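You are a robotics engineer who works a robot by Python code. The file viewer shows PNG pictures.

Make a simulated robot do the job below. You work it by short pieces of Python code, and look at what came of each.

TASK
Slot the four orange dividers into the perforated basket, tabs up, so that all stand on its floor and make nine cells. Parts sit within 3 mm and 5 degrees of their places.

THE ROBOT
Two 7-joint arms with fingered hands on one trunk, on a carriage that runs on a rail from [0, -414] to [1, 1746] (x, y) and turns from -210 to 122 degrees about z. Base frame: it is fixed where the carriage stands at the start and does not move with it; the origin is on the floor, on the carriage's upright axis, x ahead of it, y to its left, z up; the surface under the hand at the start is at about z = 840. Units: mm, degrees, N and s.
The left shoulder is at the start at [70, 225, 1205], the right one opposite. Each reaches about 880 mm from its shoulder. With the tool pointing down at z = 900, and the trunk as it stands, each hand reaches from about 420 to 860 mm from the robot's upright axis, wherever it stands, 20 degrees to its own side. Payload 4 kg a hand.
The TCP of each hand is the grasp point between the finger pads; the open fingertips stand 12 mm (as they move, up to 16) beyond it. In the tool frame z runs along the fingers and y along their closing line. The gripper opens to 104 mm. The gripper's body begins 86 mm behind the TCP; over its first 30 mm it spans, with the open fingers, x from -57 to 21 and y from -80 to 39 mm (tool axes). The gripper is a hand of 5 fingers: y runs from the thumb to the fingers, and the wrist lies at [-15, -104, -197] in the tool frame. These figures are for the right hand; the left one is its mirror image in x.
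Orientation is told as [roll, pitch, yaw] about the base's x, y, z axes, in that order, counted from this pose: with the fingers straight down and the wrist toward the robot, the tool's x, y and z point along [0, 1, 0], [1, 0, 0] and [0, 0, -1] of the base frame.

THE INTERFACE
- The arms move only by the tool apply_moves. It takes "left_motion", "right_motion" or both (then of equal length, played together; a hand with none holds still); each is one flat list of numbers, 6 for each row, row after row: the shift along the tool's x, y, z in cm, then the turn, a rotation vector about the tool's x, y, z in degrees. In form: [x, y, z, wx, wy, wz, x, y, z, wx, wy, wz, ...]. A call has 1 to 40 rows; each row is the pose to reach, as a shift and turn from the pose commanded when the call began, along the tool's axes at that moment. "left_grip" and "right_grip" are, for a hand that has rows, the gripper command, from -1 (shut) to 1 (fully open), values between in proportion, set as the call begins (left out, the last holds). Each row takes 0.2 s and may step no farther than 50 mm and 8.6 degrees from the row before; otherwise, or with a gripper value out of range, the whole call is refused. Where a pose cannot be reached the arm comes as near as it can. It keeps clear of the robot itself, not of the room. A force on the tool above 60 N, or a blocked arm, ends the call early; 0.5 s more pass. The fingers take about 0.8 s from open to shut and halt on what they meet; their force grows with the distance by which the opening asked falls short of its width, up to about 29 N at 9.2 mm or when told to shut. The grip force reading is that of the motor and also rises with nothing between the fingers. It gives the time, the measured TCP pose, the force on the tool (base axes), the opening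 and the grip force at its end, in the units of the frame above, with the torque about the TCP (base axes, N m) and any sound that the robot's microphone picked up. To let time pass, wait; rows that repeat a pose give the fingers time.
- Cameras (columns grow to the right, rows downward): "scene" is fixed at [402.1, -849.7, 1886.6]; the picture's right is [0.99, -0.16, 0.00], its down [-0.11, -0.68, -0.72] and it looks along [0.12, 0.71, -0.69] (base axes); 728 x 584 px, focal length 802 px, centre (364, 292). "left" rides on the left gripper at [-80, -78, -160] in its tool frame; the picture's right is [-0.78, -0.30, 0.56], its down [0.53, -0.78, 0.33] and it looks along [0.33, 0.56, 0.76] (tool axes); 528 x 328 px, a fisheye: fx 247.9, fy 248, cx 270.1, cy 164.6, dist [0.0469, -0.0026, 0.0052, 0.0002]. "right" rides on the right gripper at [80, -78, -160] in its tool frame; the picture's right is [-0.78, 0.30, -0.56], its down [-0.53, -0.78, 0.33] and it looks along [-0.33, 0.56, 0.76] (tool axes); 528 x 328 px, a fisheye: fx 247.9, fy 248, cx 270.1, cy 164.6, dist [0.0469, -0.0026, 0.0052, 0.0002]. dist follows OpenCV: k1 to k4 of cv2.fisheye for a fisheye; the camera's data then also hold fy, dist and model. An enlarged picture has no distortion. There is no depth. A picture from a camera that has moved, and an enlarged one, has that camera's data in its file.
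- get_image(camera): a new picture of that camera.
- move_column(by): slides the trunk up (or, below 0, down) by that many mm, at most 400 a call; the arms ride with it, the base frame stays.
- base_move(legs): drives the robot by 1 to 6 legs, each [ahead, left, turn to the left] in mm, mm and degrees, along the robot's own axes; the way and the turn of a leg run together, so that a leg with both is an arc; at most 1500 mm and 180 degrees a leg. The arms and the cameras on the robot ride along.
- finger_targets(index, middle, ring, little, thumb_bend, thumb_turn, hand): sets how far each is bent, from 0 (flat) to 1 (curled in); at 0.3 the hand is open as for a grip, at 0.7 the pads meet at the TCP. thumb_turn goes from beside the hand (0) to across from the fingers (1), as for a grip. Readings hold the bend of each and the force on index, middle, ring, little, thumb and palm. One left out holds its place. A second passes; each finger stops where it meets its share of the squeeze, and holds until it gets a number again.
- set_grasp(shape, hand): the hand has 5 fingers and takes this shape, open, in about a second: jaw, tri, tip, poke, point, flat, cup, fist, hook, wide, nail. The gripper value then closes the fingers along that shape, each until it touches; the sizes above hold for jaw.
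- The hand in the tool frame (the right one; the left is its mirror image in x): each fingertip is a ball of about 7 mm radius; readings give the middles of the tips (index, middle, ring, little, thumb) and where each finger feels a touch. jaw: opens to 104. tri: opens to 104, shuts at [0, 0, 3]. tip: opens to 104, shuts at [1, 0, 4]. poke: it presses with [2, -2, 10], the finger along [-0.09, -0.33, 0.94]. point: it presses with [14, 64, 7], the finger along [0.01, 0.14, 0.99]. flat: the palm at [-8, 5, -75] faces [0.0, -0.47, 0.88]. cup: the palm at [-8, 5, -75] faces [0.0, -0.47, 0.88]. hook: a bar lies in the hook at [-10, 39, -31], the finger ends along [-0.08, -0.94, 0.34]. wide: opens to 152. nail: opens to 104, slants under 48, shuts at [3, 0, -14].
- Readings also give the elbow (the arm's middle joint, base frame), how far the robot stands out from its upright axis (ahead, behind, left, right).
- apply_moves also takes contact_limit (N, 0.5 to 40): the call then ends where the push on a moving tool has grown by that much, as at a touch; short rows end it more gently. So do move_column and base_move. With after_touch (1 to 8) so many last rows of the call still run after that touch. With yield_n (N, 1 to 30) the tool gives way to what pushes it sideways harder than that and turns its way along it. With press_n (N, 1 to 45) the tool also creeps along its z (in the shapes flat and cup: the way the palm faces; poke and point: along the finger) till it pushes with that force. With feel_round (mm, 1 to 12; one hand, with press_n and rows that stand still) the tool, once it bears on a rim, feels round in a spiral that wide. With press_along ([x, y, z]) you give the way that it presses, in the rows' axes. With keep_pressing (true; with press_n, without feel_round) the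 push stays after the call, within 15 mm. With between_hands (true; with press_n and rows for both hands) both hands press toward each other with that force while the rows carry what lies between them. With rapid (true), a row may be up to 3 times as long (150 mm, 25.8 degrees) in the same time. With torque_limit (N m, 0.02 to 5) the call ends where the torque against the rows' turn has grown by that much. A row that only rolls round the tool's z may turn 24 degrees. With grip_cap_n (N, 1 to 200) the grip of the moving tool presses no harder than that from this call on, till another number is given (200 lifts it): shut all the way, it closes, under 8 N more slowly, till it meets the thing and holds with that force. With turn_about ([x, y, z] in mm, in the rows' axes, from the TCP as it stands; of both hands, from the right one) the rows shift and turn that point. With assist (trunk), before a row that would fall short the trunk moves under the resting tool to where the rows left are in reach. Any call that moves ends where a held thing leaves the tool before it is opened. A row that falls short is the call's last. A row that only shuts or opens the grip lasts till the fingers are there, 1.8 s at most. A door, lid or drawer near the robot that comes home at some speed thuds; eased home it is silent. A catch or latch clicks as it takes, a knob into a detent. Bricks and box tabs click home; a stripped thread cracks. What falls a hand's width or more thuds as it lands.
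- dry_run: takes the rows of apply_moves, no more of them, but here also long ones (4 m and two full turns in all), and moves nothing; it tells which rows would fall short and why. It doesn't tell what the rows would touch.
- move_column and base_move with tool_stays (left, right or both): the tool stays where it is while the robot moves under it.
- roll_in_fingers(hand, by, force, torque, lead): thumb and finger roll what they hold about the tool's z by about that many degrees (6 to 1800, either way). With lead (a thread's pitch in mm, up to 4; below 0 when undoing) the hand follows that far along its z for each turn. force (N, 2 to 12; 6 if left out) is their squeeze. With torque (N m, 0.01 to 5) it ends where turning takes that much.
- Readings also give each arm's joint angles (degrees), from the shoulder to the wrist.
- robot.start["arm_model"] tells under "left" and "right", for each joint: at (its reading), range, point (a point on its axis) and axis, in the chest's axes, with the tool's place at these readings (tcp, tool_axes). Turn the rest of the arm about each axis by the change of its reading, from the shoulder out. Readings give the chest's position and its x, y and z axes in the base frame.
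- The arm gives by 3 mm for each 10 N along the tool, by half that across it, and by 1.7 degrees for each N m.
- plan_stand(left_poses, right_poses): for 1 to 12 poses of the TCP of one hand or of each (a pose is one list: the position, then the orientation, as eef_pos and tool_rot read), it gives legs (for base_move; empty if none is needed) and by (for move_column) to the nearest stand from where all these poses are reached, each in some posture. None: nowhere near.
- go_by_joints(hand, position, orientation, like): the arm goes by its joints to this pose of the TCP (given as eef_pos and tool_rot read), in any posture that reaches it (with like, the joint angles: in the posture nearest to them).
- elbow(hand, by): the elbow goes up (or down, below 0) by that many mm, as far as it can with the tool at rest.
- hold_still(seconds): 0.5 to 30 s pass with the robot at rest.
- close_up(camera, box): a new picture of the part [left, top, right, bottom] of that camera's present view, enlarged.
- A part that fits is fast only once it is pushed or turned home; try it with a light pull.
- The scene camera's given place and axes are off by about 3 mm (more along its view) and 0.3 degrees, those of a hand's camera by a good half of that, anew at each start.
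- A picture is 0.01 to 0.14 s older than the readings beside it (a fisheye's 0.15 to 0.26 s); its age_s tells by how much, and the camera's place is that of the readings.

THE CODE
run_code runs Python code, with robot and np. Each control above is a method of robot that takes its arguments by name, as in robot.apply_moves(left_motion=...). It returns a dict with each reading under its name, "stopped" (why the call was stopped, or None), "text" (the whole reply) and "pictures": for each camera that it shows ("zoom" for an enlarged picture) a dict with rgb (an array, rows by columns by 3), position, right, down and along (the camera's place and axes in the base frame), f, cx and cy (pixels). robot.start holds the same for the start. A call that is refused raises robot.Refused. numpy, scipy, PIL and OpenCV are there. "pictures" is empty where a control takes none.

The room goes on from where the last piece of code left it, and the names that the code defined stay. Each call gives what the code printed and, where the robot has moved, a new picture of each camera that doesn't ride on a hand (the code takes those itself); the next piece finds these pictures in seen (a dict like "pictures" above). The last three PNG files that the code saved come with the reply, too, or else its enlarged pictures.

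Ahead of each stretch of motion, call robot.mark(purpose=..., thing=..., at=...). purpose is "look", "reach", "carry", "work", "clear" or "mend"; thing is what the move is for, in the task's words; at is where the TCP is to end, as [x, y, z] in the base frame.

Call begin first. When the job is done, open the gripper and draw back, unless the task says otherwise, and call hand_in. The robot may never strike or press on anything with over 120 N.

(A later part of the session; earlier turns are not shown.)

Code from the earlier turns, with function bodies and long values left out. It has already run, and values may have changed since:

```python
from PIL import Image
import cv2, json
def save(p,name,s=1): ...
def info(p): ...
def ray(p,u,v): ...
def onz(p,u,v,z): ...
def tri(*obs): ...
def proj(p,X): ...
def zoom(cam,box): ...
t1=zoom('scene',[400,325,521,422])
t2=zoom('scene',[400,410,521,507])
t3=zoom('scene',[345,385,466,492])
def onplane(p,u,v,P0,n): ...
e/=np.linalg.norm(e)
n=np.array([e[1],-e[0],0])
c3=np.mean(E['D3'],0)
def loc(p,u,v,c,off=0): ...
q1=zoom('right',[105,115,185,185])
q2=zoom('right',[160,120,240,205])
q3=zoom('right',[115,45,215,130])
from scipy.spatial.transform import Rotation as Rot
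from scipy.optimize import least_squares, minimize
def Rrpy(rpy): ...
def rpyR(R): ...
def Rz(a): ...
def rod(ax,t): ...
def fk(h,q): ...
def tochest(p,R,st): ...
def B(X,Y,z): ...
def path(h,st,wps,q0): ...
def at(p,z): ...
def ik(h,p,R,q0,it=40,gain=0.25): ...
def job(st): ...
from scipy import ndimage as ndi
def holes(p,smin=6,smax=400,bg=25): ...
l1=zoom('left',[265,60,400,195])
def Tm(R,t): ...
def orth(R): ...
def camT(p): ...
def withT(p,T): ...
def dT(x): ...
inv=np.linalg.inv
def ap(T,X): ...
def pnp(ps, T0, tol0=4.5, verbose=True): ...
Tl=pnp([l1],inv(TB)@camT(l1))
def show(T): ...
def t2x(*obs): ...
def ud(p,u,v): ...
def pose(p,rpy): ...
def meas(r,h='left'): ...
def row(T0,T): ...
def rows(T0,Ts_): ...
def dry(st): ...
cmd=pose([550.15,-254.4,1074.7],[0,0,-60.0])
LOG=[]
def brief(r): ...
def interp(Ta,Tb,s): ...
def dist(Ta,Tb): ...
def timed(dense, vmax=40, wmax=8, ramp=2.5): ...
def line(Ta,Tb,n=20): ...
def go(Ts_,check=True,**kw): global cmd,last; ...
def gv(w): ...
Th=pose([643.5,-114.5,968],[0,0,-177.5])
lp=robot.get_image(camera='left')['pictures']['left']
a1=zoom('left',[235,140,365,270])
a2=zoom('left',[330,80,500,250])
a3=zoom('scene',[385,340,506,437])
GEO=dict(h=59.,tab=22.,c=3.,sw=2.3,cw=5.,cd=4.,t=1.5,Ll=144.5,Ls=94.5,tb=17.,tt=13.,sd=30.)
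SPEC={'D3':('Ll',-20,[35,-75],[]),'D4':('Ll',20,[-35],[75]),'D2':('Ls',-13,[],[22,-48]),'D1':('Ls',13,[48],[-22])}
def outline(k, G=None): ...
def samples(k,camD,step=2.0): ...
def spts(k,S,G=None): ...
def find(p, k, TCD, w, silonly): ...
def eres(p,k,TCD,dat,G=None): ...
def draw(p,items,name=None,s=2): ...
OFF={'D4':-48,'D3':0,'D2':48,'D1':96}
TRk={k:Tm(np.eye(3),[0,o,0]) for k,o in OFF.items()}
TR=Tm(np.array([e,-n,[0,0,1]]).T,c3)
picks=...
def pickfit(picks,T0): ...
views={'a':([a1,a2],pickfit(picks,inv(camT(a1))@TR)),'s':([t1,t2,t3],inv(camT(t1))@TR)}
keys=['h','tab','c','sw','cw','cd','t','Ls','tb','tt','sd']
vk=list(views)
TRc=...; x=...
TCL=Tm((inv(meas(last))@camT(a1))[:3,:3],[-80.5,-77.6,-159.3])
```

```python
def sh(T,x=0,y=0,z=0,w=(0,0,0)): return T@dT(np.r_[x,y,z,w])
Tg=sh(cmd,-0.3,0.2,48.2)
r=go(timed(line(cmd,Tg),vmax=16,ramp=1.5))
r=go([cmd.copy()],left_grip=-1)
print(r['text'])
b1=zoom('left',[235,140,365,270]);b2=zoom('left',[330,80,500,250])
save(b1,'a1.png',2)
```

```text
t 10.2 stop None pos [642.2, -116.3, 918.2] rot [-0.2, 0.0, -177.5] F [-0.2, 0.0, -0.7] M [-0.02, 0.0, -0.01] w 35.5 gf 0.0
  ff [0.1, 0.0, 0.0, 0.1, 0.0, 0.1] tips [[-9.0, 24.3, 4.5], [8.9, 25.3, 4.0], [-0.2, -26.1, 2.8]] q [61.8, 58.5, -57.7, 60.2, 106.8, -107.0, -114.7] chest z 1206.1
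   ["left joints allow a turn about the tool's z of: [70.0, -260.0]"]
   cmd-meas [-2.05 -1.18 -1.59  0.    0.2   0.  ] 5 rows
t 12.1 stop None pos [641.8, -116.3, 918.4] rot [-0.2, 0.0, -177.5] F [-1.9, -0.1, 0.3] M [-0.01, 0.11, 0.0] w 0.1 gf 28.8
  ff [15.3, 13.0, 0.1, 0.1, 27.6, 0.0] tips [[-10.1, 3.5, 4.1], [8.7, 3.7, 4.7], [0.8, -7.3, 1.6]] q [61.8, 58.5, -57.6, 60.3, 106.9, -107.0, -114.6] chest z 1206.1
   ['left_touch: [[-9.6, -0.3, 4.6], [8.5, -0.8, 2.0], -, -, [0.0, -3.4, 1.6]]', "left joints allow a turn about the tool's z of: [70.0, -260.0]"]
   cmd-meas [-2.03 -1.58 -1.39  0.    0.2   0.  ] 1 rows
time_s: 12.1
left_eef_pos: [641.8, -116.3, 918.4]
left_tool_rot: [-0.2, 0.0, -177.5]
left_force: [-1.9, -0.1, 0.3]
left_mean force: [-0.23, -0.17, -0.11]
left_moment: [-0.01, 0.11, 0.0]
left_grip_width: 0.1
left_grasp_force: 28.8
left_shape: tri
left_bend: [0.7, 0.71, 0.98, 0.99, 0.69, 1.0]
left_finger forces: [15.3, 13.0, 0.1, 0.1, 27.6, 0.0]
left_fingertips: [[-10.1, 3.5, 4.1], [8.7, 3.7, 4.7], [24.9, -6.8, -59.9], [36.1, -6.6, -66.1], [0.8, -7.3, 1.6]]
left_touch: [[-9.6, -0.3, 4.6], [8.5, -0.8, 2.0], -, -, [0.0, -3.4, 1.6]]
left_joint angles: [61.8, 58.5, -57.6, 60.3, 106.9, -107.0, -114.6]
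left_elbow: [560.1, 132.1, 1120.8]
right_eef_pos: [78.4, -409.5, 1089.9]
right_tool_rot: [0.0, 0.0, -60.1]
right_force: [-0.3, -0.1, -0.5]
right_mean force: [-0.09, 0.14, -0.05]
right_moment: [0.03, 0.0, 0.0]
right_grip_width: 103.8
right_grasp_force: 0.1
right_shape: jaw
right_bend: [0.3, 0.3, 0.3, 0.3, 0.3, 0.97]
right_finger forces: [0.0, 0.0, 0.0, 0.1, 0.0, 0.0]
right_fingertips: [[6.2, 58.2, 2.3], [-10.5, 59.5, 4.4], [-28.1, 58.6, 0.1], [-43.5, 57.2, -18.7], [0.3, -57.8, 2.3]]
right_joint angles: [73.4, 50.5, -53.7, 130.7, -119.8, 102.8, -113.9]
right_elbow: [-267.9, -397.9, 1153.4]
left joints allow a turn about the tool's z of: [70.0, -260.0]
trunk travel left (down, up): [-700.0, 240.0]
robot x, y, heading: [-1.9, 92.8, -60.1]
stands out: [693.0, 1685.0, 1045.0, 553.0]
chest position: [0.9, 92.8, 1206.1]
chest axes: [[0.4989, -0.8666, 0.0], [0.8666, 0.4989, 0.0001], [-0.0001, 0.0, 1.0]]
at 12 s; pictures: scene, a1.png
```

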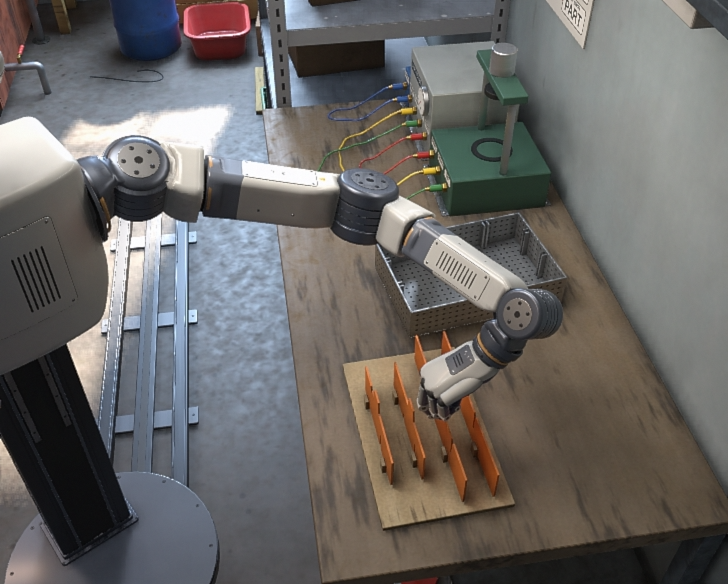

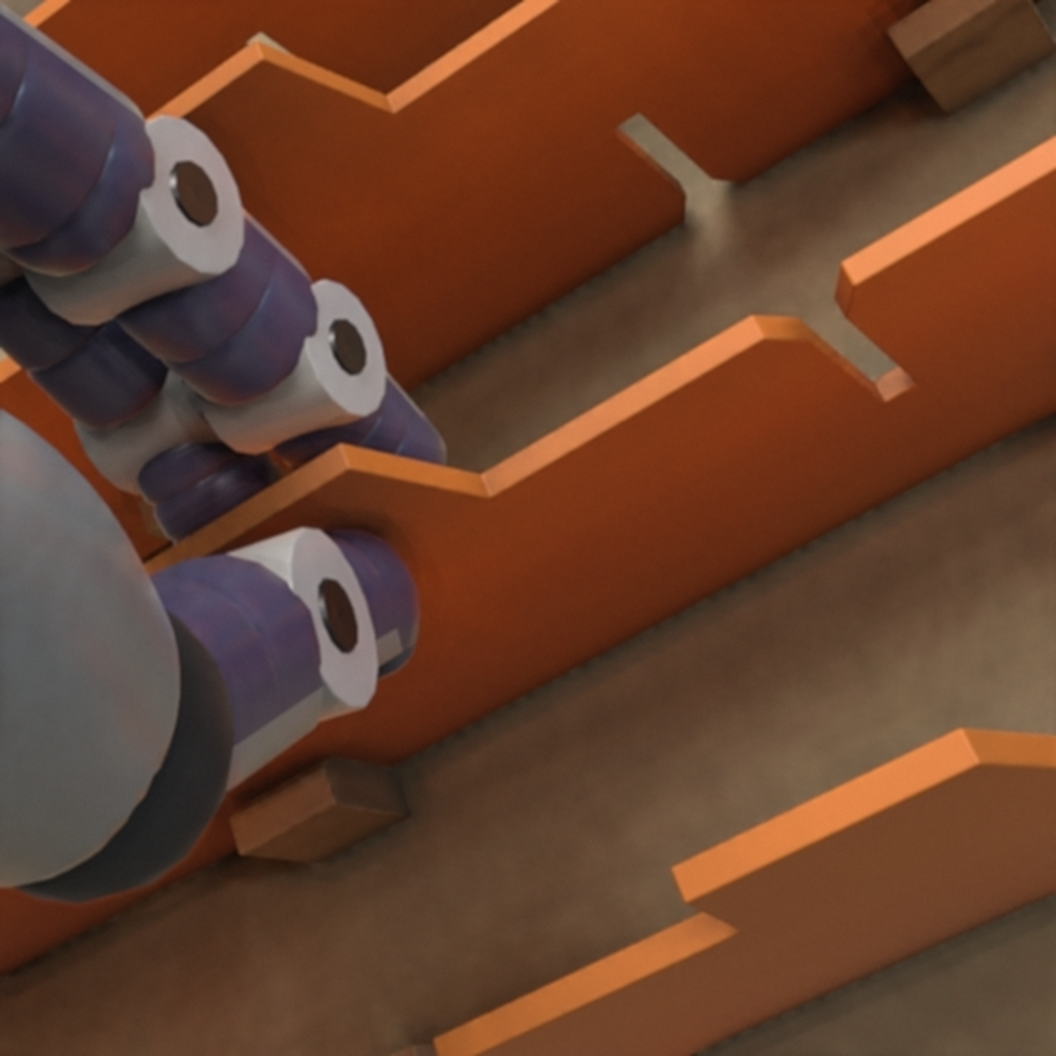

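```python
def fitD(ps,k,T0,ws=(8,5,3,2,2),sil=2,prior=None):
    T=T0.copy()
    for it,w in enumerate(ws):
        data=[(p,find(p,k,T,w,it<sil)) for p in ps]
        s=least_squares(lambda x:np.concatenate([eres(p,k,T@dT(x),d) for p,d in data]+[x*0.05]),np.zeros(6),loss='cauchy',f_scale=max(0.4,w/4));T=T@dT(s.x)
    J=s.jac;sd=np.sqrt(np.diag(inv(J.T@J)))*0.3
    print('fit',k,'n',len(s.fun),'med',np.median(abs(s.fun)).round(2),'p90',np.percentile(abs(s.fun),90).round(2),'sd',sd)
    return T
def tabT(k): return Tm(np.eye(3),[SPEC[k][1],0,0])
FL=np.diag([1.,-1,-1,1])
def inhand(k,TCD):
    T=TCL@TCD@tabT(k);R=T[:3,:3]@np.diag([np.sign(T[0,0]),-np.sign(T[0,0]),-1])
    return np.r_[T[:3,3],np.degrees(Rot.from_matrix(R).as_rotvec())]
TCD=inv(TCL)@inv(dT(np.r_[-0.3,2.0,48.2,0,0,0]))@TCL@views['a'][1]@TRc['D3']
TCD=fitD([b1,b2],'D3',TCD);print('in hand, in rack',inhand('D3',TCD))
# basket grid frame in the base frame (mean of cameras so far)
TG=Tm(Rz(8.35),[774.2,222.8,843.3])
GC=(-0.4,2.6)
PL={'D3':Tm(Rz(180),[GC[0],-19.5,60]),'D1':Tm(Rz(90),[74.8,GC[1],60]),'D4':Tm(Rz(0),[GC[0],50.5,60]),'D2':Tm(Rz(-90),[-35.3,GC[1],60])}
def up(T,z): return Tm(np.eye(3),[0,0,z])@T
def arc(Ta,Tb,ztop,r1=20,r2=25,dyaw=None,n=160):
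    # rise, travel and sink on one rounded path
    pa,pb=Ta[:3,3],Tb[:3,3];ra,rb=rpyR(Ta[:3,:3]),rpyR(Tb[:3,:3]);dr=(rb-ra+180)%360-180
    if dyaw is not None: dr[2]+=360*round((dyaw-dr[2])/360)
    Lh=max(np.linalg.norm((pb-pa)[:2]),abs(dr[2])*5)
    r1=min(r1,ztop-pa[2]);r2=min(r2,ztop-pb[2]);h1=min(Lh*0.4,3*r1);h2=min(Lh*0.5,5*r2)
    K=[(0,pa[2])]
    for t in np.linspace(0,1,20): K.append((h1*t*t,ztop-r1*(1-t)**2))
    for s in np.linspace(h1,Lh-h2,30)[1:-1]: K.append((s,ztop))
    for t in np.linspace(0,1,20): K.append((Lh-h2*(1-t)**2,ztop-r2*t*t))
    K.append((Lh,pb[2]))
    return [pose([*(pa+(pb-pa)*s/Lh)[:2],z],ra+dr*s/Lh) for s,z in K]
Ttar=up(TG@PL['D3'],63+14)@inv(TCL@TCD);print(Ttar[:3,3],rpyR(Ttar[:3,:3]))
Ttar=pose(Ttar[:3,3],[0,0,rpyR(Ttar[:3,:3])[2]])
lift=timed(arc(cmd,Ttar,cmd[2,3]+108,r1=20),vmax=32,wmax=7,ramp=3)
print(len(lift),robot.dry_run(left_motion=rows(cmd,lift))['text'])
for T in lift: print(T[:3,3],rpyR(T[:3,:3])[2].round(1))
```

```text
fit D3 n 450 med 0.01 p90 0.27 sd [0.03 0.05 0.11 0.02 0.05 0.02]
in hand, in rack [ 0.73 -0.45 10.61  0.5   0.36 -0.05]
[795.82 205.91 990.92] [ -0.36  -0.5  -81.7 ]
21 every row is in reach
left fingertips at the last pose, as now bent (base frame): [[786.0, 199.0, 986.0], [805.0, 202.0, 986.0], [819.0, 215.0, 1051.0], [830.0, 217.0, 1056.0], [795.0, 212.0, 988.0]]
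[ 643.29 -114.21  924.89] -177.5
[ 643.29 -114.21  940.17] -177.5
[ 643.29 -114.21  965.64] -177.5
[ 643.29 -114.21  996.19] -177.5
[ 647.62 -105.12 1022.3 ] -174.8
[ 658.26  -82.79 1027.53] -168.1
[ 668.9   -60.45 1027.8 ] -161.4
[ 679.55  -38.11 1027.8 ] -154.7
[ 690.19  -15.78 1027.8 ] -148.0
[ 700.83    6.56 1027.8 ] -141.4
[ 711.47   28.89 1027.8 ] -134.7
[ 722.12   51.23 1027.8 ] -128.0
[ 732.76   73.56 1027.8 ] -121.3
[ 743.4   95.9 1027.8] -114.6
[ 754.04  118.23 1027.8 ] -107.9
[ 764.69  140.57 1027.45] -101.3
[ 775.33  162.91 1025.78] -94.6
[ 785.97  185.24 1021.45] -87.9
[ 794.62  203.39 1010.65] -82.5
[795.82 205.91 996.01] -81.7
[795.82 205.91 990.92] -81.7
at 12 s; pictures: scene
```

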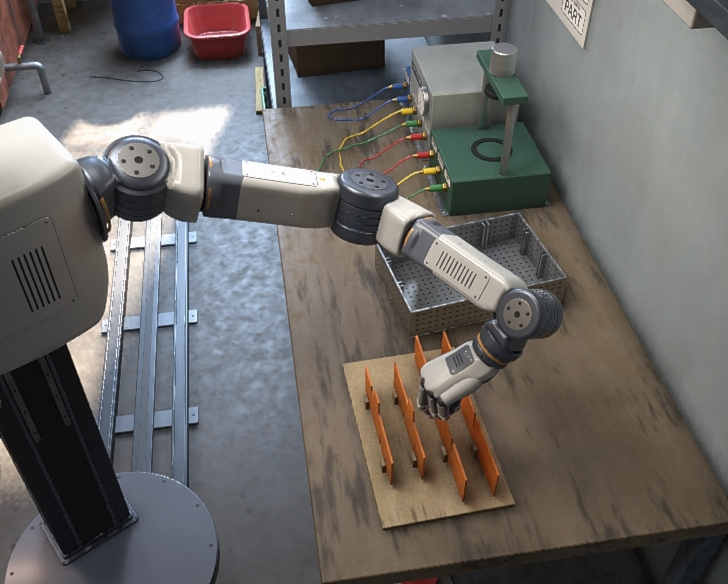

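```python
robot.mark(purpose='carry',thing='long divider with both slits up',at=[796,206,914])
r=go(lift,check=False)
lp=robot.get_image(camera='left')['pictures']['left'];save(lp,'l.png',2)
b1=zoom('left',[235,140,365,270]);b2=zoom('left',[330,80,500,250])
TCD=fitD([b1,b2],'D3',TCD);print('in hand',inhand('D3',TCD))
Image.fromarray(np.hstack([draw(b1,[('D3',TCD)]),draw(b2,[('D3',TCD)])])).save('a1.png')
```

```text
t 17.0 stop None pos [795.5, 203.8, 991.1] rot [-0.1, 0.2, -81.8] F [-0.3, -0.5, -0.4] M [0.01, 0.02, 0.02] w 0.1 gf 28.7
  ff [0.0, 0.0, 0.1, 0.1, 0.0, 0.1] tips [[-9.2, 0.6, 2.8], [9.3, 1.0, 2.2], [0.2, 0.0, -0.1]] q [58.4, 106.3, -77.8, 60.7, 143.6, -67.7, -79.1] chest z 1202.1
   ["left joints allow a turn about the tool's z of: [50.0, -110.0]", 'heard: thud']
   cmd-meas [ 0.62 -2.04  0.19 -0.2   0.1  -0.1 ] 21 rows
fit D3 n 6 med 0.0 p90 0.0 sd [6. 6. 6. 6. 6. 6.]
in hand [ 0.73 -0.45 10.61  0.5   0.36 -0.05]
at 17 s; pictures: scene, l.png
```

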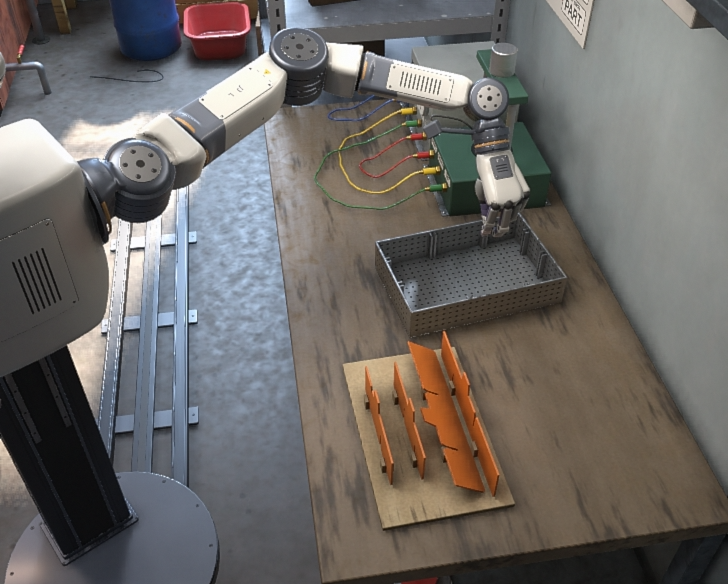

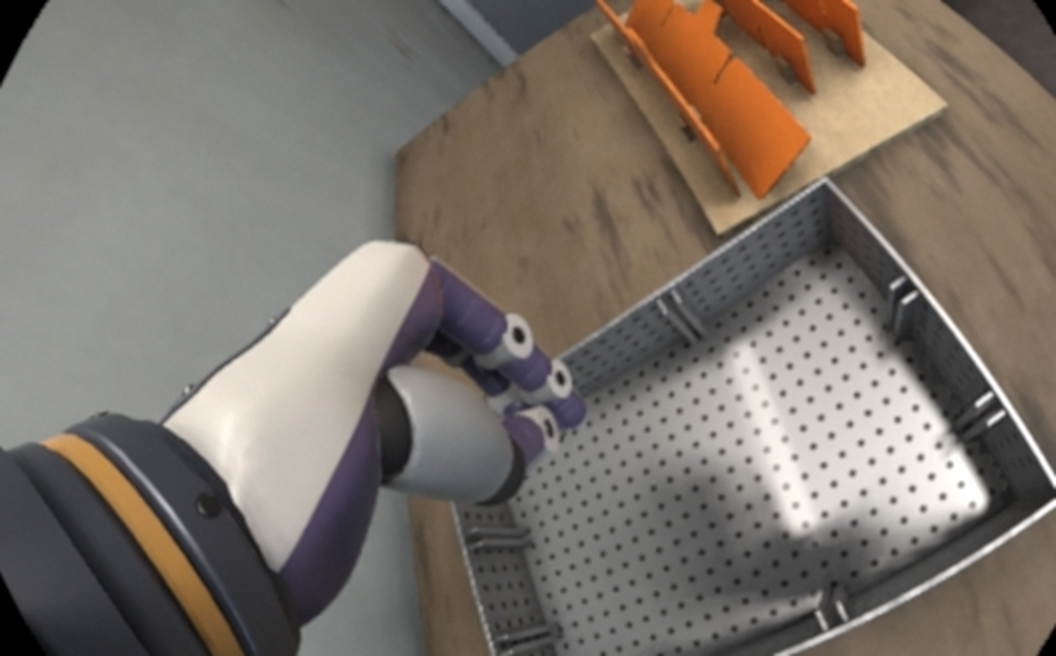

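```python
CAL=[(meas(robot.start),camT(l1),Tl)]
g1=zoom('left',[280,150,450,320]);g2=zoom('left',[370,110,528,268])
Tl2=pnp([g1,g2],inv(TG)@camT(g1),tol0=5);print('basket by left',show(camT(g1)@inv(Tl2)));CAL.append((meas(last),camT(g1),Tl2))
print('cam in tool',show(inv(meas(last))@camT(g1)))
m1=zoom('scene',[390,325,511,422]);m2=zoom('scene',[400,410,521,507]);m3=zoom('left',[290,0,420,110])
save(m1,'m1.png',2);save(m2,'m2.png',2);save(m3,'m3.png',2)
```

```text
pnp n 408 rms 0.23
basket by left [775.06 223.55 844.69   0.42  -0.06   8.44]
cam in tool [ -80.02  -76.81 -159.29   23.45  -33.93 -159.07]
at 17 s; pictures: m1.png, m2.png, m3.png
```

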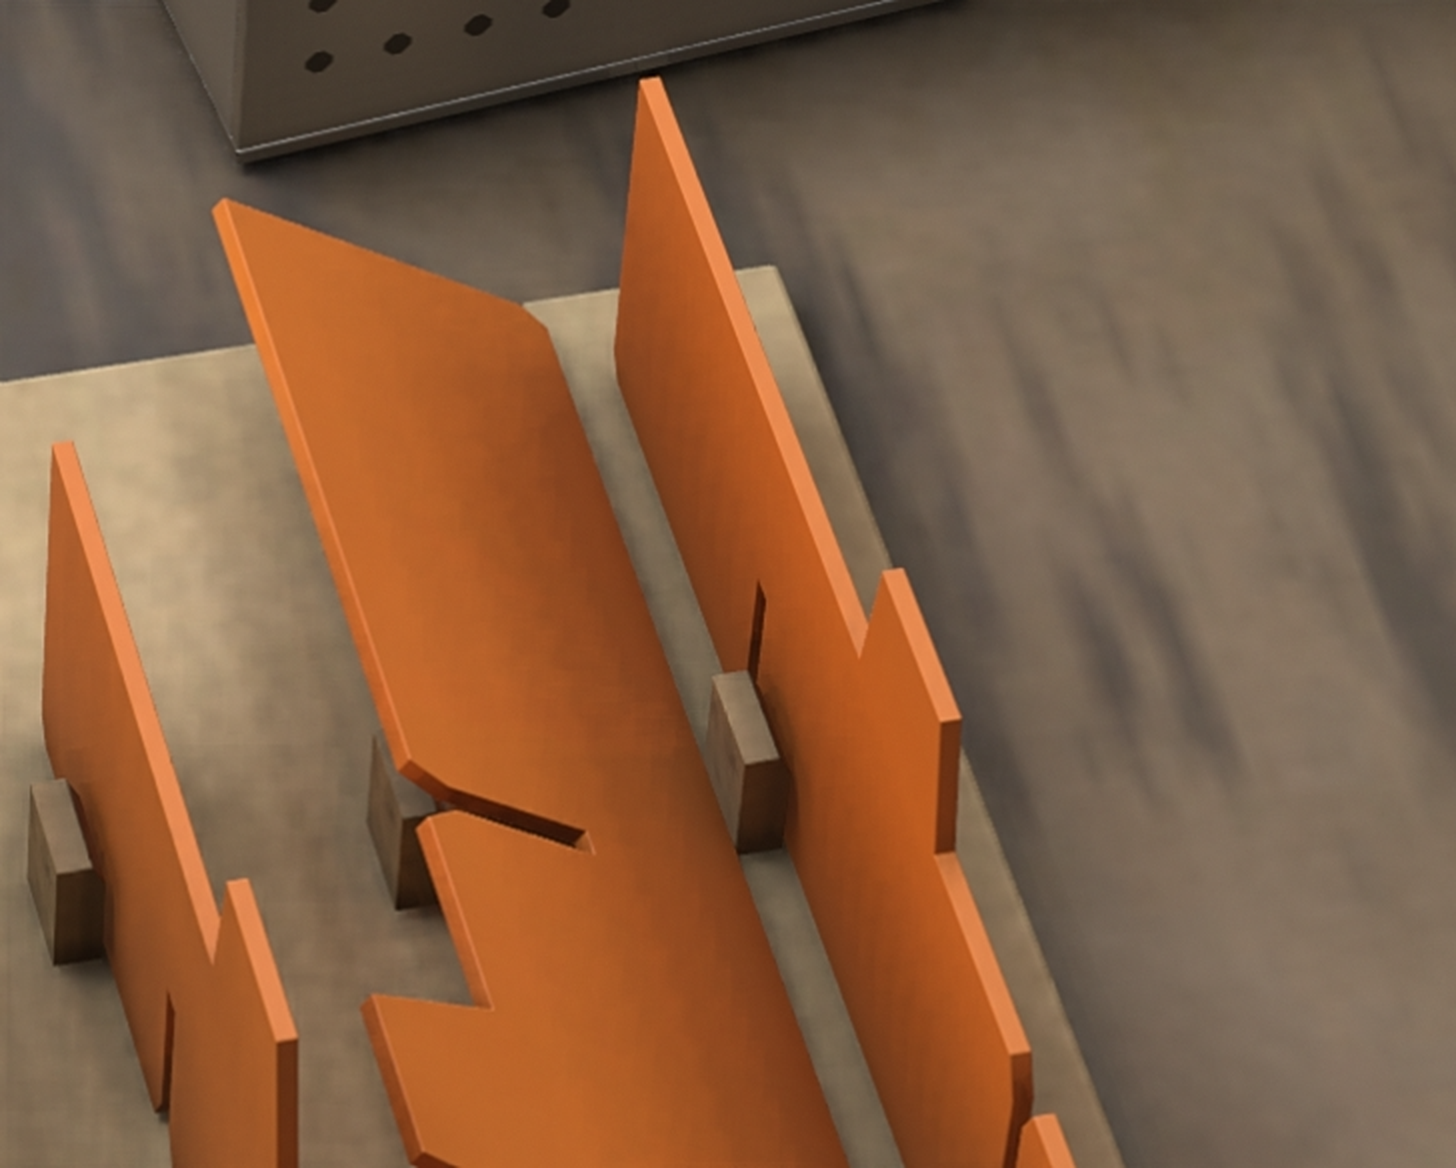

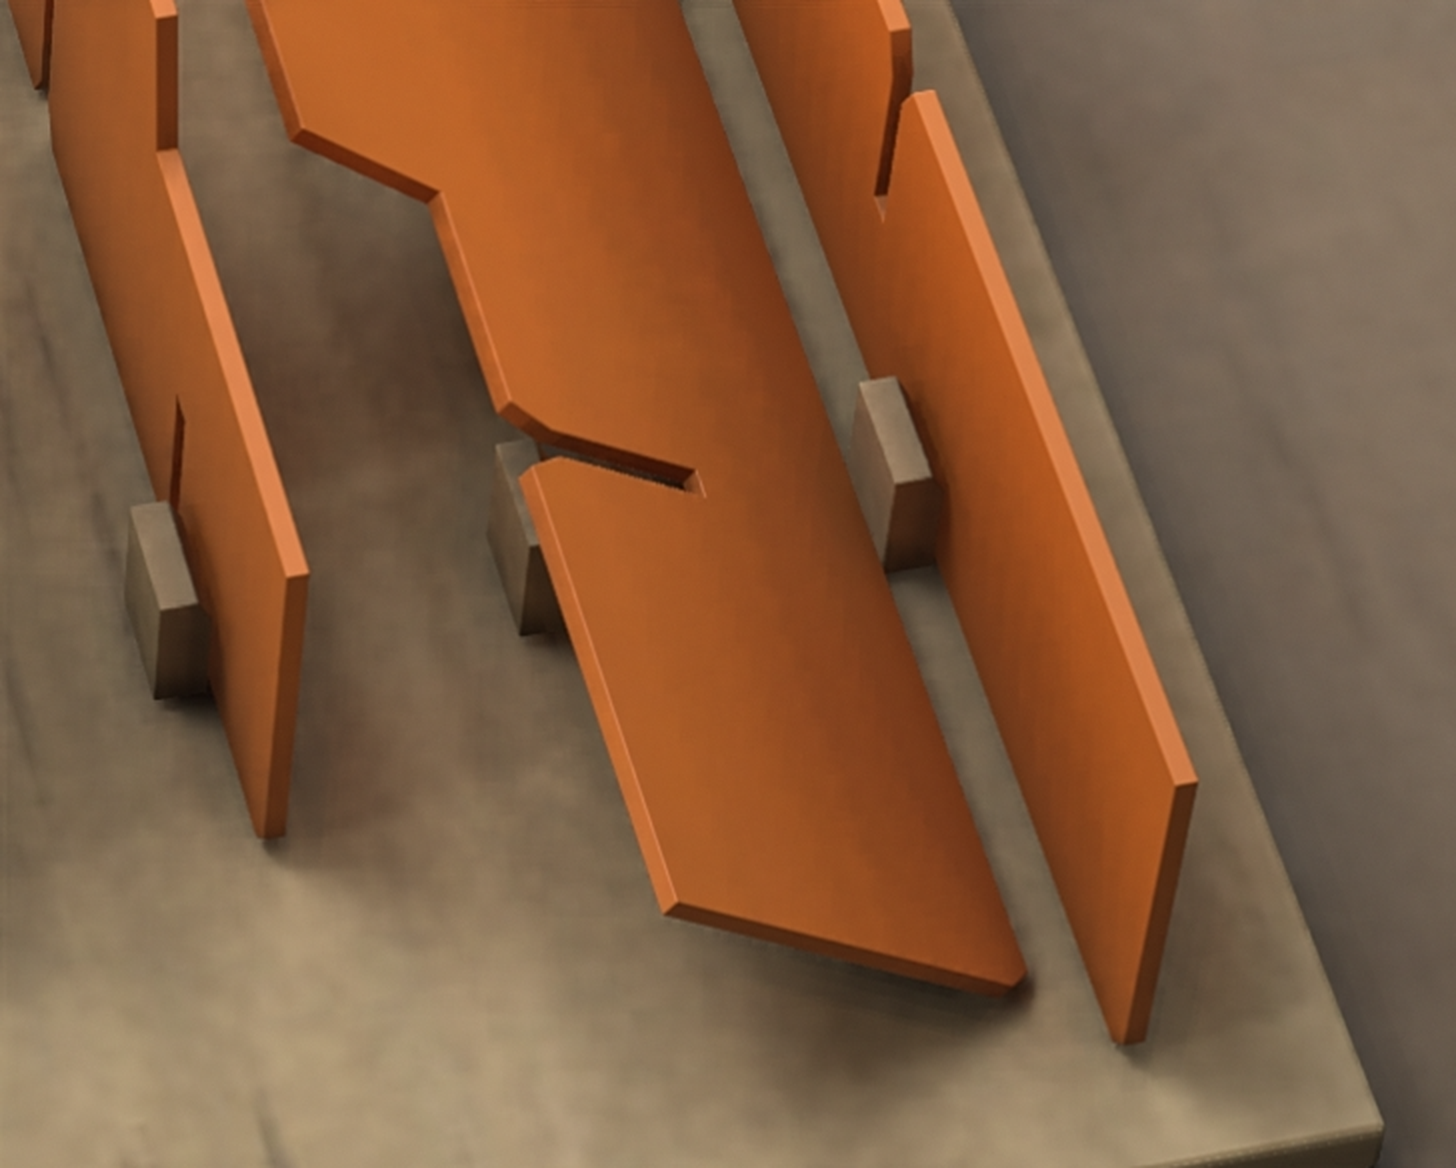

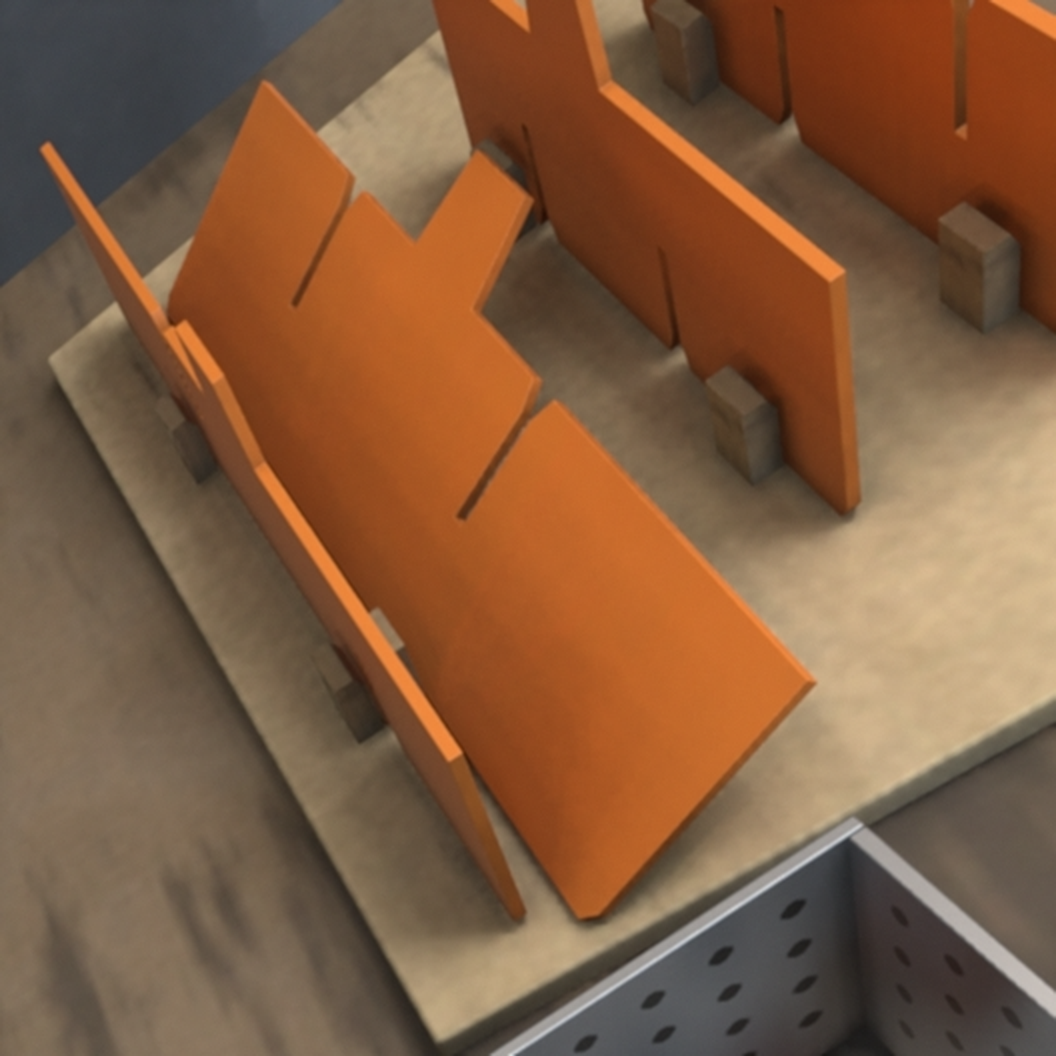

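```python
TCR=views['s'][1]
g0=Tm(Rot.from_euler('x',-52,degrees=True).as_matrix(),[0,10,-23])
T=pickfit([(m1,220,204,(144.5,0,0)),(m1,405,765,(40,0,0)),(m1,424,823,(30,0,0)),(m1,368,1000,(-7,0,22)),(m2,297,134,(-33,0,22)),(m2,671,909,(-144.5,0,0)),(m2,1009,989,(-144.5,0,-57)),(m1,525,306,(144.5,-1.5,-57))],TCR@g0)
T=fitD([m1,m2],'D3',T,ws=(4,3,2,2),sil=0);D3R=inv(TCR)@T;print('D3 in rack frame',show(D3R))
for nme,X in dict(tabtopL=(-7,0,22),tabtopR=(-33,0,22),topL=(144.5,0,0),topR=(-144.5,0,0),botL=(141,0,-60),botR=(-141,0,-60)).items(): print(nme,ap(D3R,X))
for k in ('D1','D2','D4'):
    print(k,show(inv(TCR)@fitD([m1,m2],k,TCR@TRc[k],ws=(3,2,2),sil=0)))
# holder blocks
sR=withT(m2,inv(TCR))
for u,v in [(521,635),(155,698),(883,573)]: print('blk foot',onz(sR,u/2,v/2,-60))
for (u,v),(u0,v0) in [((531,546),(521,635)),((567,541),(521,635)),((497,444),(521,635))]:
    f0=onz(sR,u0/2,v0/2,-60);print(onplane(sR,u/2,v/2,f0,np.array([1.,0,0])),onplane(sR,u/2,v/2,f0,np.array([0,1.,0])))
draw(m1,[('D3',T)],'m1.png')
```

```text
pick rms 0.5189754233505771
fit D3 n 647 med 0.25 p90 0.74 sd [0.16 0.15 0.18 0.01 0.02 0.01]
D3 in rack frame [  9.91  10.77 -23.38 -54.59   0.07  -0.01]
tabtopL [  2.93  28.7  -10.62]
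tabtopR [-23.07  28.71 -10.59]
topL [154.41  10.73 -23.55]
topR [-134.59   10.81  -23.21]
botL [150.86 -38.16 -58.31]
botR [-131.14  -38.09  -57.98]
fit D1 n 6 med 0.0 p90 0.0 sd [6. 6. 6. 6. 6. 6.]
D1 [-0.03 96.03  0.01 -0.08 -0.   -0.02]
fit D2 n 464 med 0.01 p90 0.26 sd [0.39 0.12 0.55 0.01 0.04 0.01]
D2 [ 0.67 47.66 -1.06 -0.05 -0.12  0.02]
fit D4 n 603 med 0.01 p90 0.25 sd [0.27 0.13 0.39 0.01 0.03 0.01]
D4 [  0.74 -48.38  -0.99  -0.06  -0.06   0.02]
blk foot [-69.45   8.58 -60.  ]
blk foot [-69.39  56.67 -60.  ]
blk foot [-69.56 -39.5  -60.  ]
[-69.45   8.67 -40.57] [-69.24   8.58 -40.89]
[-69.45   3.94 -40.83] [-81.19   8.58 -23.11]
[-69.45  14.74 -17.16] [-53.25   8.58 -41.06]
at 17 s; pictures: m1.png
```

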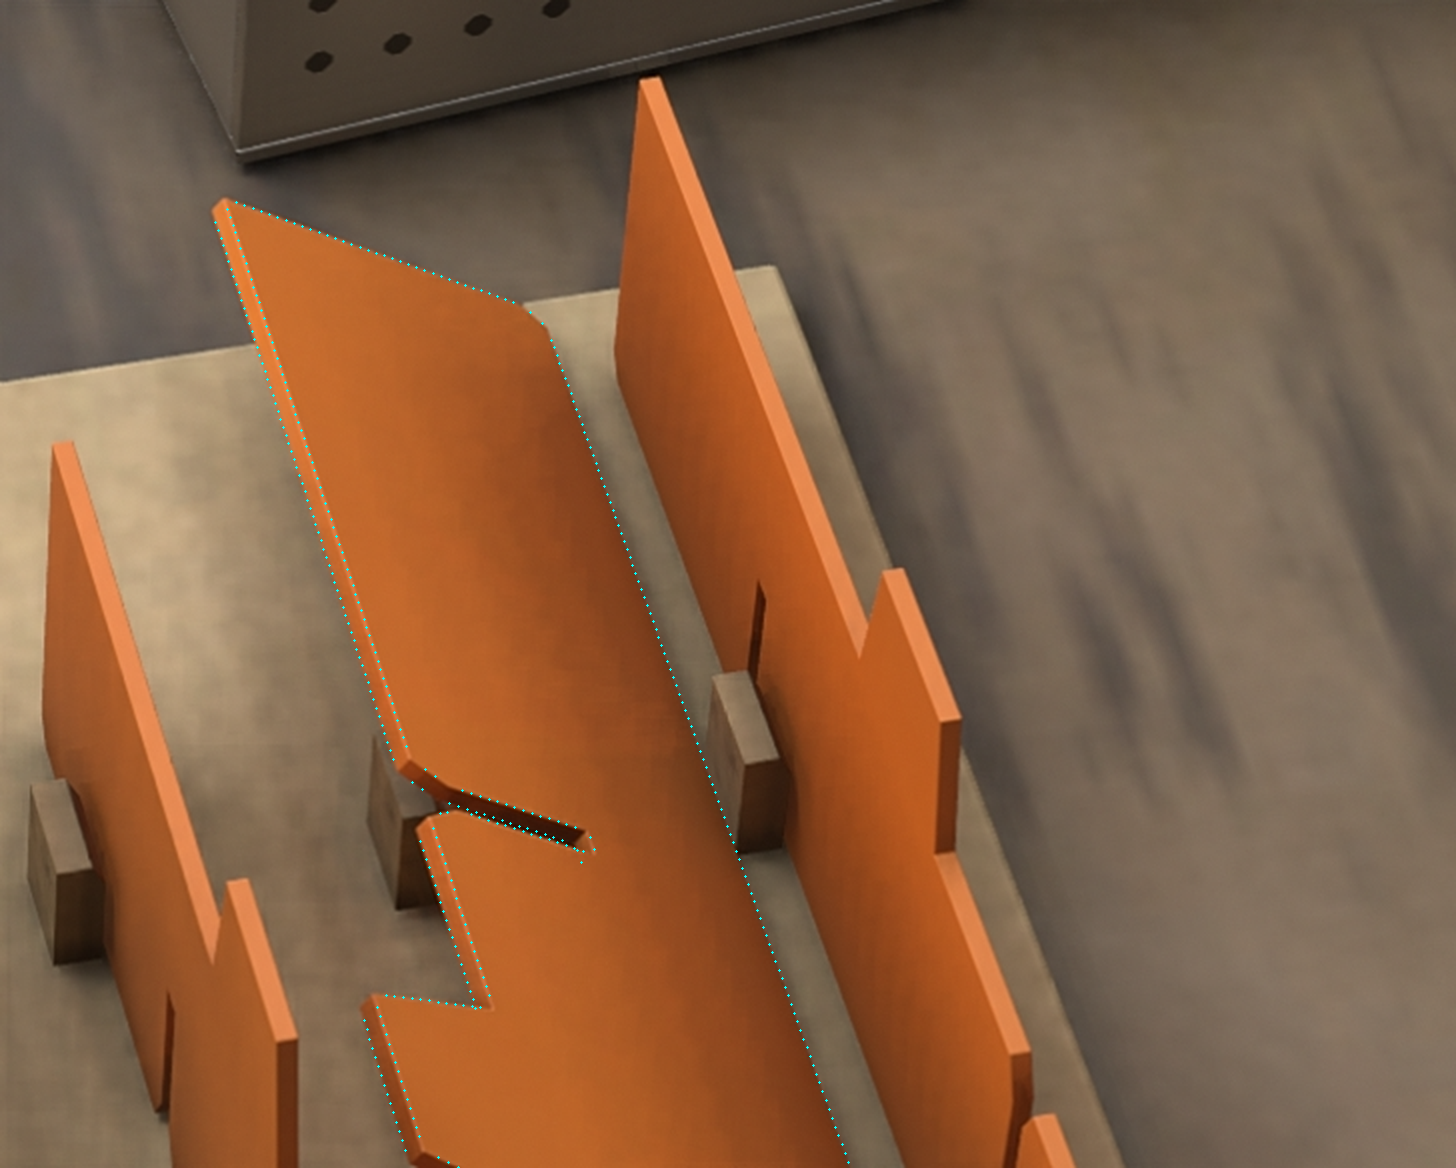

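```python
cmd[:3,3]+=[0,-2.0,-0.5]
TCL[1,3]=-78.7
TRW=Tm(Rz(92.3),[643.5,-96.2,908.0])
FT=np.array([0,58.6,3.2])
def fpose(x,y,z,TRW_=None):
    # tool pose with the mid fingertip centre at rack (x,y,z), fingers on the robot's side
    W=TRW if TRW_ is None else TRW_
    R=Rrpy([0,0,-177.7]);return Tm(R,ap(W,[x,y,z])-R@FT)
Tv=fpose(-46,24,38);Tin=fpose(-46,24,-33)
appr=timed(arc(cmd,Tv,cmd[2,3]+3,r1=3,r2=30),vmax=38,wmax=8)
def sweep(W=None):
    o=[]
    for ph in np.linspace(54.6,0,25):
        f=np.radians(ph);k=ph/54.6
        o.append(fpose(-46,-39.4+3*np.cos(f)+60*np.sin(f)+7-2*k,-60+60*np.cos(f)-6-2*k,W))
    o.append(fpose(-46,-29.4-2.5,-6,W));return o
sw_=sweep()
Tgr=Tm(Rrpy([0,0,-177.7]),ap(TRW,[-10,-39,14]))
print(robot.dry_run(left_motion=rows(cmd,appr+[Tin]+sw_[::4]+[sw_[-1],Tgr,up(Tgr,50),up(Tgr,100)]))['text'])
print(Tv[:3,3],sw_[-1][:3,3],Tgr[:3,3])
```

```text
left hand would fall short: row 22, 23, 24, 25 (row 22: the arm is stretched; short by 9.0 mm and 0.0 degrees; another posture of the arm reaches the last pose; with assist the robot looks for a place from which the rows are in reach)
left fingertips at the last pose, as now bent (base frame): [[682.0, -95.0, 1019.0], [682.0, -113.0, 1020.0], [688.0, -129.0, 1088.0], [689.0, -141.0, 1092.0], [683.0, -104.0, 1022.0]]
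[ 679.92 -140.77  949.2 ] [ 735.77 -138.53  905.2 ] [ 682.87 -104.63  922.  ]
at 17 s; pictures: scene
```

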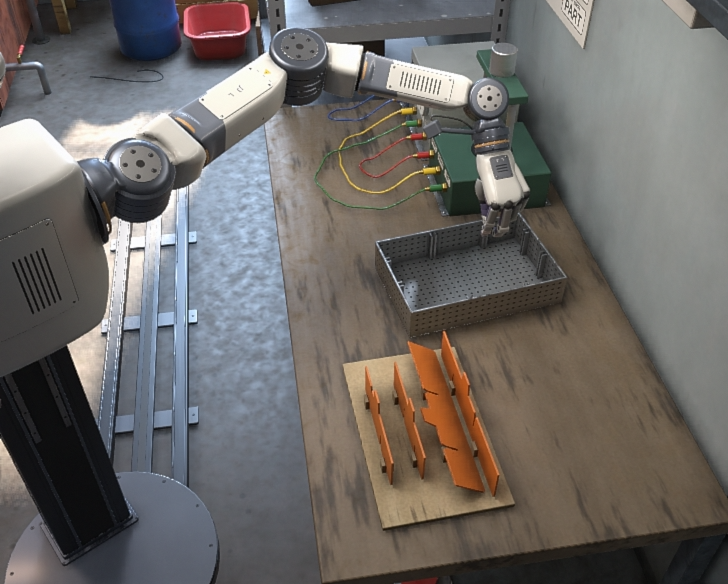

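```python
def fpose(x,y,z,W=None,a=0):
    W=TRW if W is None else W
    R=Rrpy([0,0,-177.7])@Rot.from_euler('x',a,degrees=True).as_matrix();return Tm(R,ap(W,[x,y,z])-R@FT)
def sweep(W=None):
    o=[]
    for ph in np.linspace(54.6,0,25):
        f=np.radians(ph);k=ph/54.6
        o.append(fpose(-46,-39.4+3*np.cos(f)+60*np.sin(f)+7-2*k,-60+60*np.cos(f)-8-1*k,W,a=16*(1-k)))
    o.append(fpose(-46,-29.4-2.5,-8,W,a=16));return o
sw_=sweep()
t=robot.dry_run(left_motion=rows(cmd,appr+[Tin]+sw_[::4]+[sw_[-1],Tgr,up(Tgr,50),up(Tgr,100)]))['text'];print(t)
if t.startswith('every'):
    robot.mark(purpose='mend',thing='tipped long divider',at=[float(v) for v in Tin[:3,3]])
    r=go(appr,left_grip=1)
    lp=robot.get_image(camera='left')['pictures']['left'];save(lp,'l.png',2)
    a1=zoom('left',[235,140,365,270]);a2=zoom('left',[330,80,500,250])
    G0=inv(TCL)@inv(cmd)@TRW
    Image.fromarray(np.hstack([draw(p,[(k,G0@TRc[k]) for k in ('D1','D2','D4')]+[('D3',G0@D3R)]) for p in (a1,a2)])).save('a1.png')
```

```text
every row is in reach
left fingertips at the last pose, as now bent (base frame): [[682.0, -95.0, 1019.0], [682.0, -113.0, 1020.0], [688.0, -129.0, 1088.0], [689.0, -141.0, 1092.0], [683.0, -104.0, 1022.0]]
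t 20.6 stop None pos [679.4, -137.9, 949.8] rot [0.1, -0.1, -177.8] F [-0.1, -0.1, -0.2] M [0.0, 0.0, -0.02] w 96.3 gf 0.1
  ff [0.1, 0.1, 0.0, 0.0, 0.0, 0.1] tips [[-8.5, 57.1, 3.4], [8.8, 58.8, 3.5], [0.0, -59.1, 0.9]] q [75.2, 51.3, -68.4, 41.8, 106.9, -112.0, -123.0] chest z 1205.2
   ["left joints allow a turn about the tool's z of: [50.0, -280.0]"]
   cmd-meas [ 2.89 -0.41  0.6   0.1  -0.1  -0.1 ] 16 rows
at 22 s; pictures: scene, l.png
```

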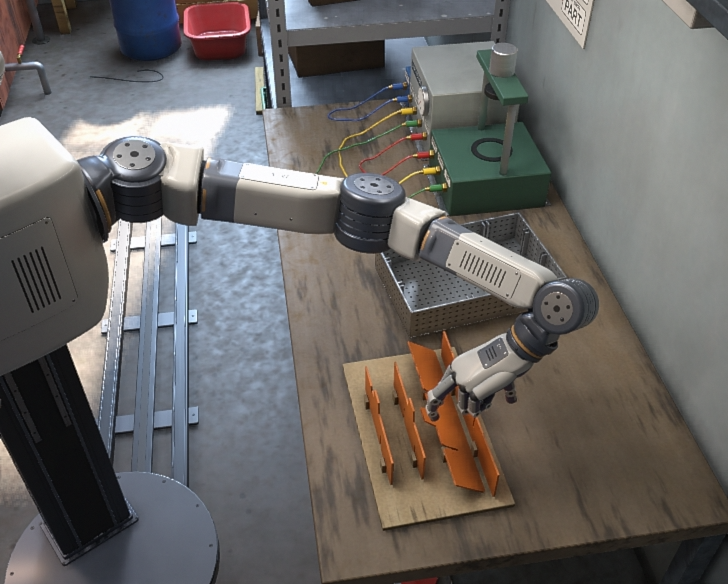

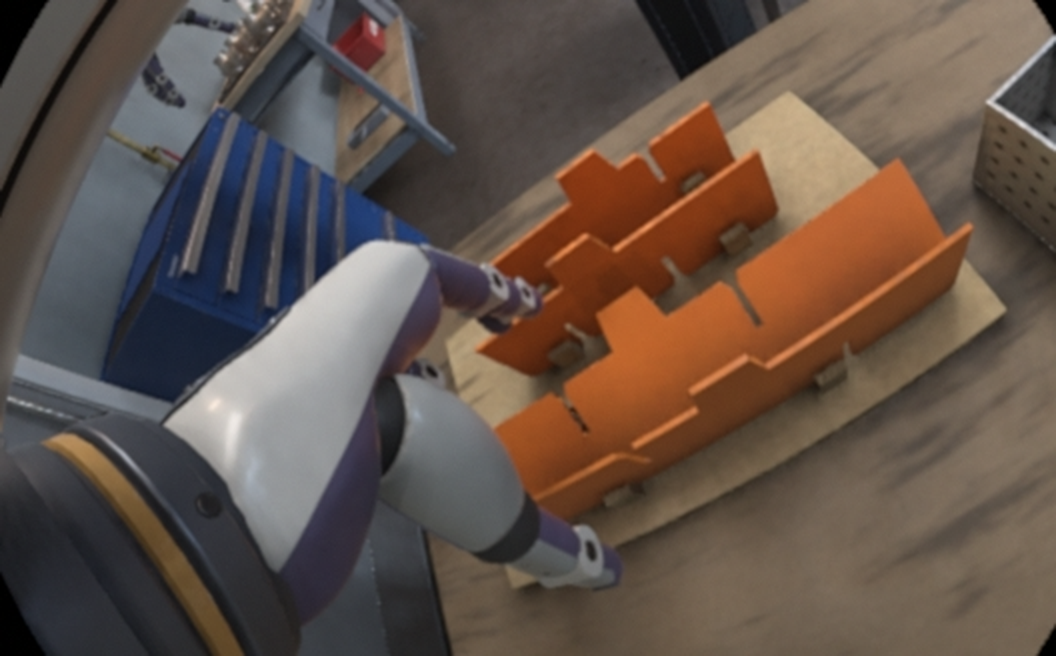

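```python
def fitM(ps,items,T0,ws=(10,6,4,3,2,2),sil=2):
    T=T0.copy()
    for it,w in enumerate(ws):
        data=[(p,k,Tk,find(p,k,T@Tk,w,it<sil)) for p in ps for k,Tk in items]
        s=least_squares(lambda x:np.concatenate([eres(p,k,T@dT(x)@Tk,d) for p,k,Tk,d in data]+[x*0.05]),np.zeros(6),loss='cauchy',f_scale=max(0.4,w/4));T=T@dT(s.x)
    print('fitM n',len(s.fun),'med',np.median(abs(s.fun)).round(2),'p90',np.percentile(abs(s.fun),90).round(2))
    return T
a3=zoom('left',[230,70,400,240])
G1=fitM([a1,a2,a3],[(k,TRc[k]) for k in ('D1','D2','D4')],G0)
T3=fitD([a1,a2,a3],'D3',G1@D3R,ws=(6,4,3,2,2),sil=0);print('D3',show(inv(G1)@T3))
print('rack via cmd',show(cmd@TCL@G1),'via cam',show(camT(a1)@G1),'via meas',show(meas(last)@TCL@G1))
for i in (0,1,4): print('tip in rack',ap(inv(TCL@G1),last['left_fingertips'][i]))
im=draw(a3,[(k,G1@TRc[k]) for k in ('D1','D2','D4')]+[('D3',T3)])
for i in (0,1,4):
    X=ap(inv(TCL),last['left_fingertips'][i]);uv=proj(withT(a3,np.eye(4)),X)*2;cv2.circle(im,tuple(int(v) for v in uv),int(2*7*a3['f']/X[2]),(0,255,0),1)
Image.fromarray(im).save('a3.png')
```

```text
fitM n 1862 med 0.24 p90 0.51
fit D3 n 751 med 0.26 p90 0.77 sd [0.01 0.07 0.01 0.15 0.01 0.03]
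D3 [ 10.47  10.94 -23.77 -55.34   0.18   0.13]
rack via cmd [642.45 -98.76 906.31  -0.12  -0.14  92.7 ] via cam [642.71 -97.12 906.87  -0.21  -0.08  92.51] via meas [641.93 -95.89 906.9   -0.02  -0.05  92.6 ]
tip in rack [-34.74  21.5   39.62]
tip in rack [-52.03  23.32  39.57]
tip in rack [-44.04 -94.64  41.89]
at 24 s; pictures: a3.png
```

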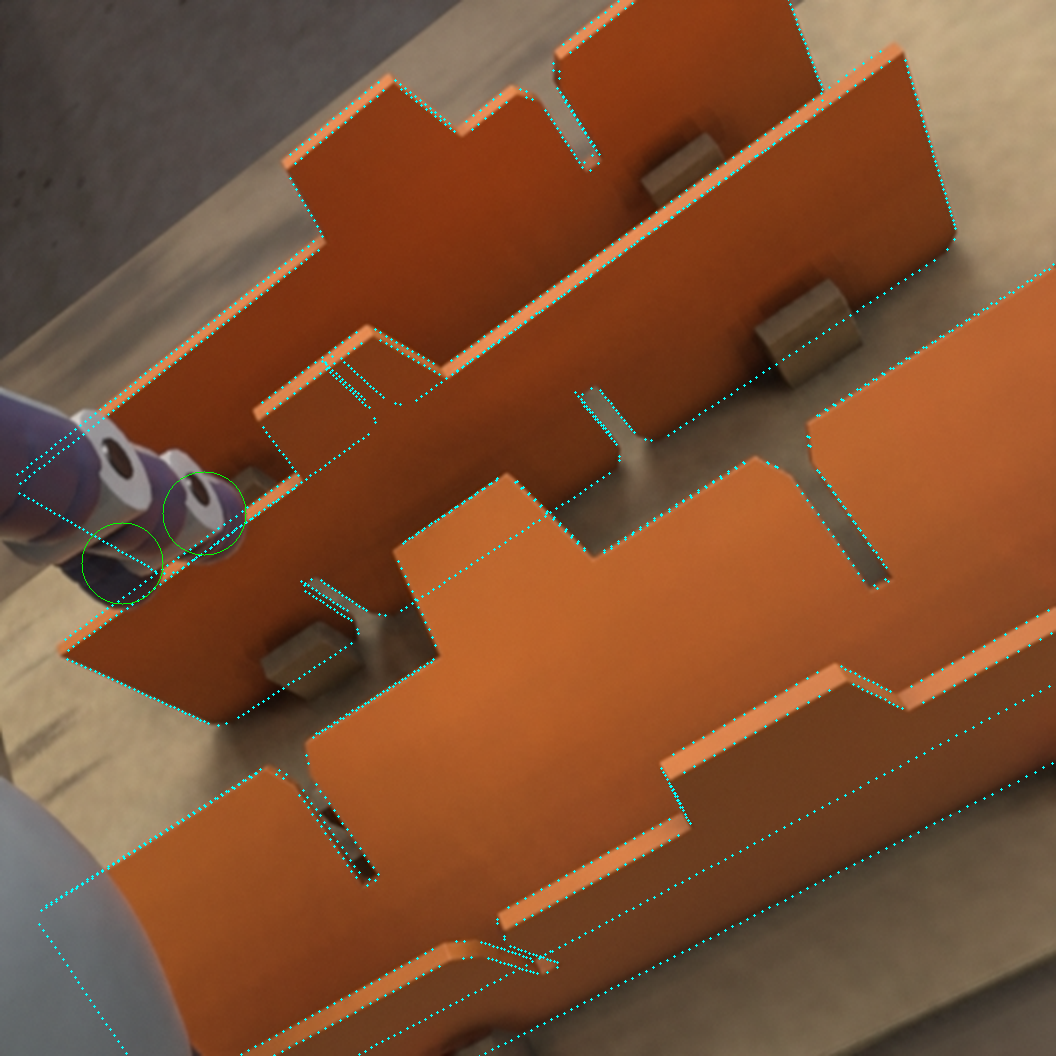

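```python
o1=zoom('scene',[385,340,506,437]);o2=zoom('scene',[410,345,531,442])
TRT_old=inv(TCL@views['a'][1])   # tool in rack frame at the first hover
TRT=inv(TCL@G1)
def intool(p,u,v,TRT,x):
    q=withT(p,inv(TRT)@inv(TCR));return onplane(q,u/2,v/2,np.array([x,0,0.]),np.array([1.,0,0]))
for nme,u,v,x in [('little PIP',773,693,43),('little DIP',906,598,43),('ring PIP',645,667,33),('mid PIP',383,573,17),('mid DIP',460,697,16),('thumb IP',1024,494,9),('mid tip',555,700,9)]:
    print(nme,intool(o1,u,v,TRT_old,x))
im=np.ascontiguousarray(np.array(Image.fromarray(o2['rgb']).resize((1456,1168),Image.LANCZOS)))
for i in range(5):
    X=ap(TCR@TRT,last['left_fingertips'][i]);uv=proj(withT(o2,np.eye(4)),X)*2;cv2.circle(im,tuple(int(v) for v in uv),int(2*7*o2['f']/X[2]),(0,255,0),1)
Image.fromarray(im).save('o2.png');print(last['left_fingertips'])
```

```text
little PIP [ 43.     8.46 -29.32]
little DIP [ 43.    -6.59 -42.94]
ring PIP [ 33.    20.96 -25.27]
mid PIP [ 17.    49.05 -30.53]
mid DIP [16.   37.88 -3.58]
thumb IP [  9.   -34.11 -16.06]
mid tip [ 9.   23.33  8.94]
[[-8.5, 57.1, 3.4], [8.8, 58.8, 3.5], [25.4, -7.4, -54.7], [35.4, -7.7, -61.3], [0.0, -59.1, 0.9]]
at 27 s; pictures: o2.png
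```

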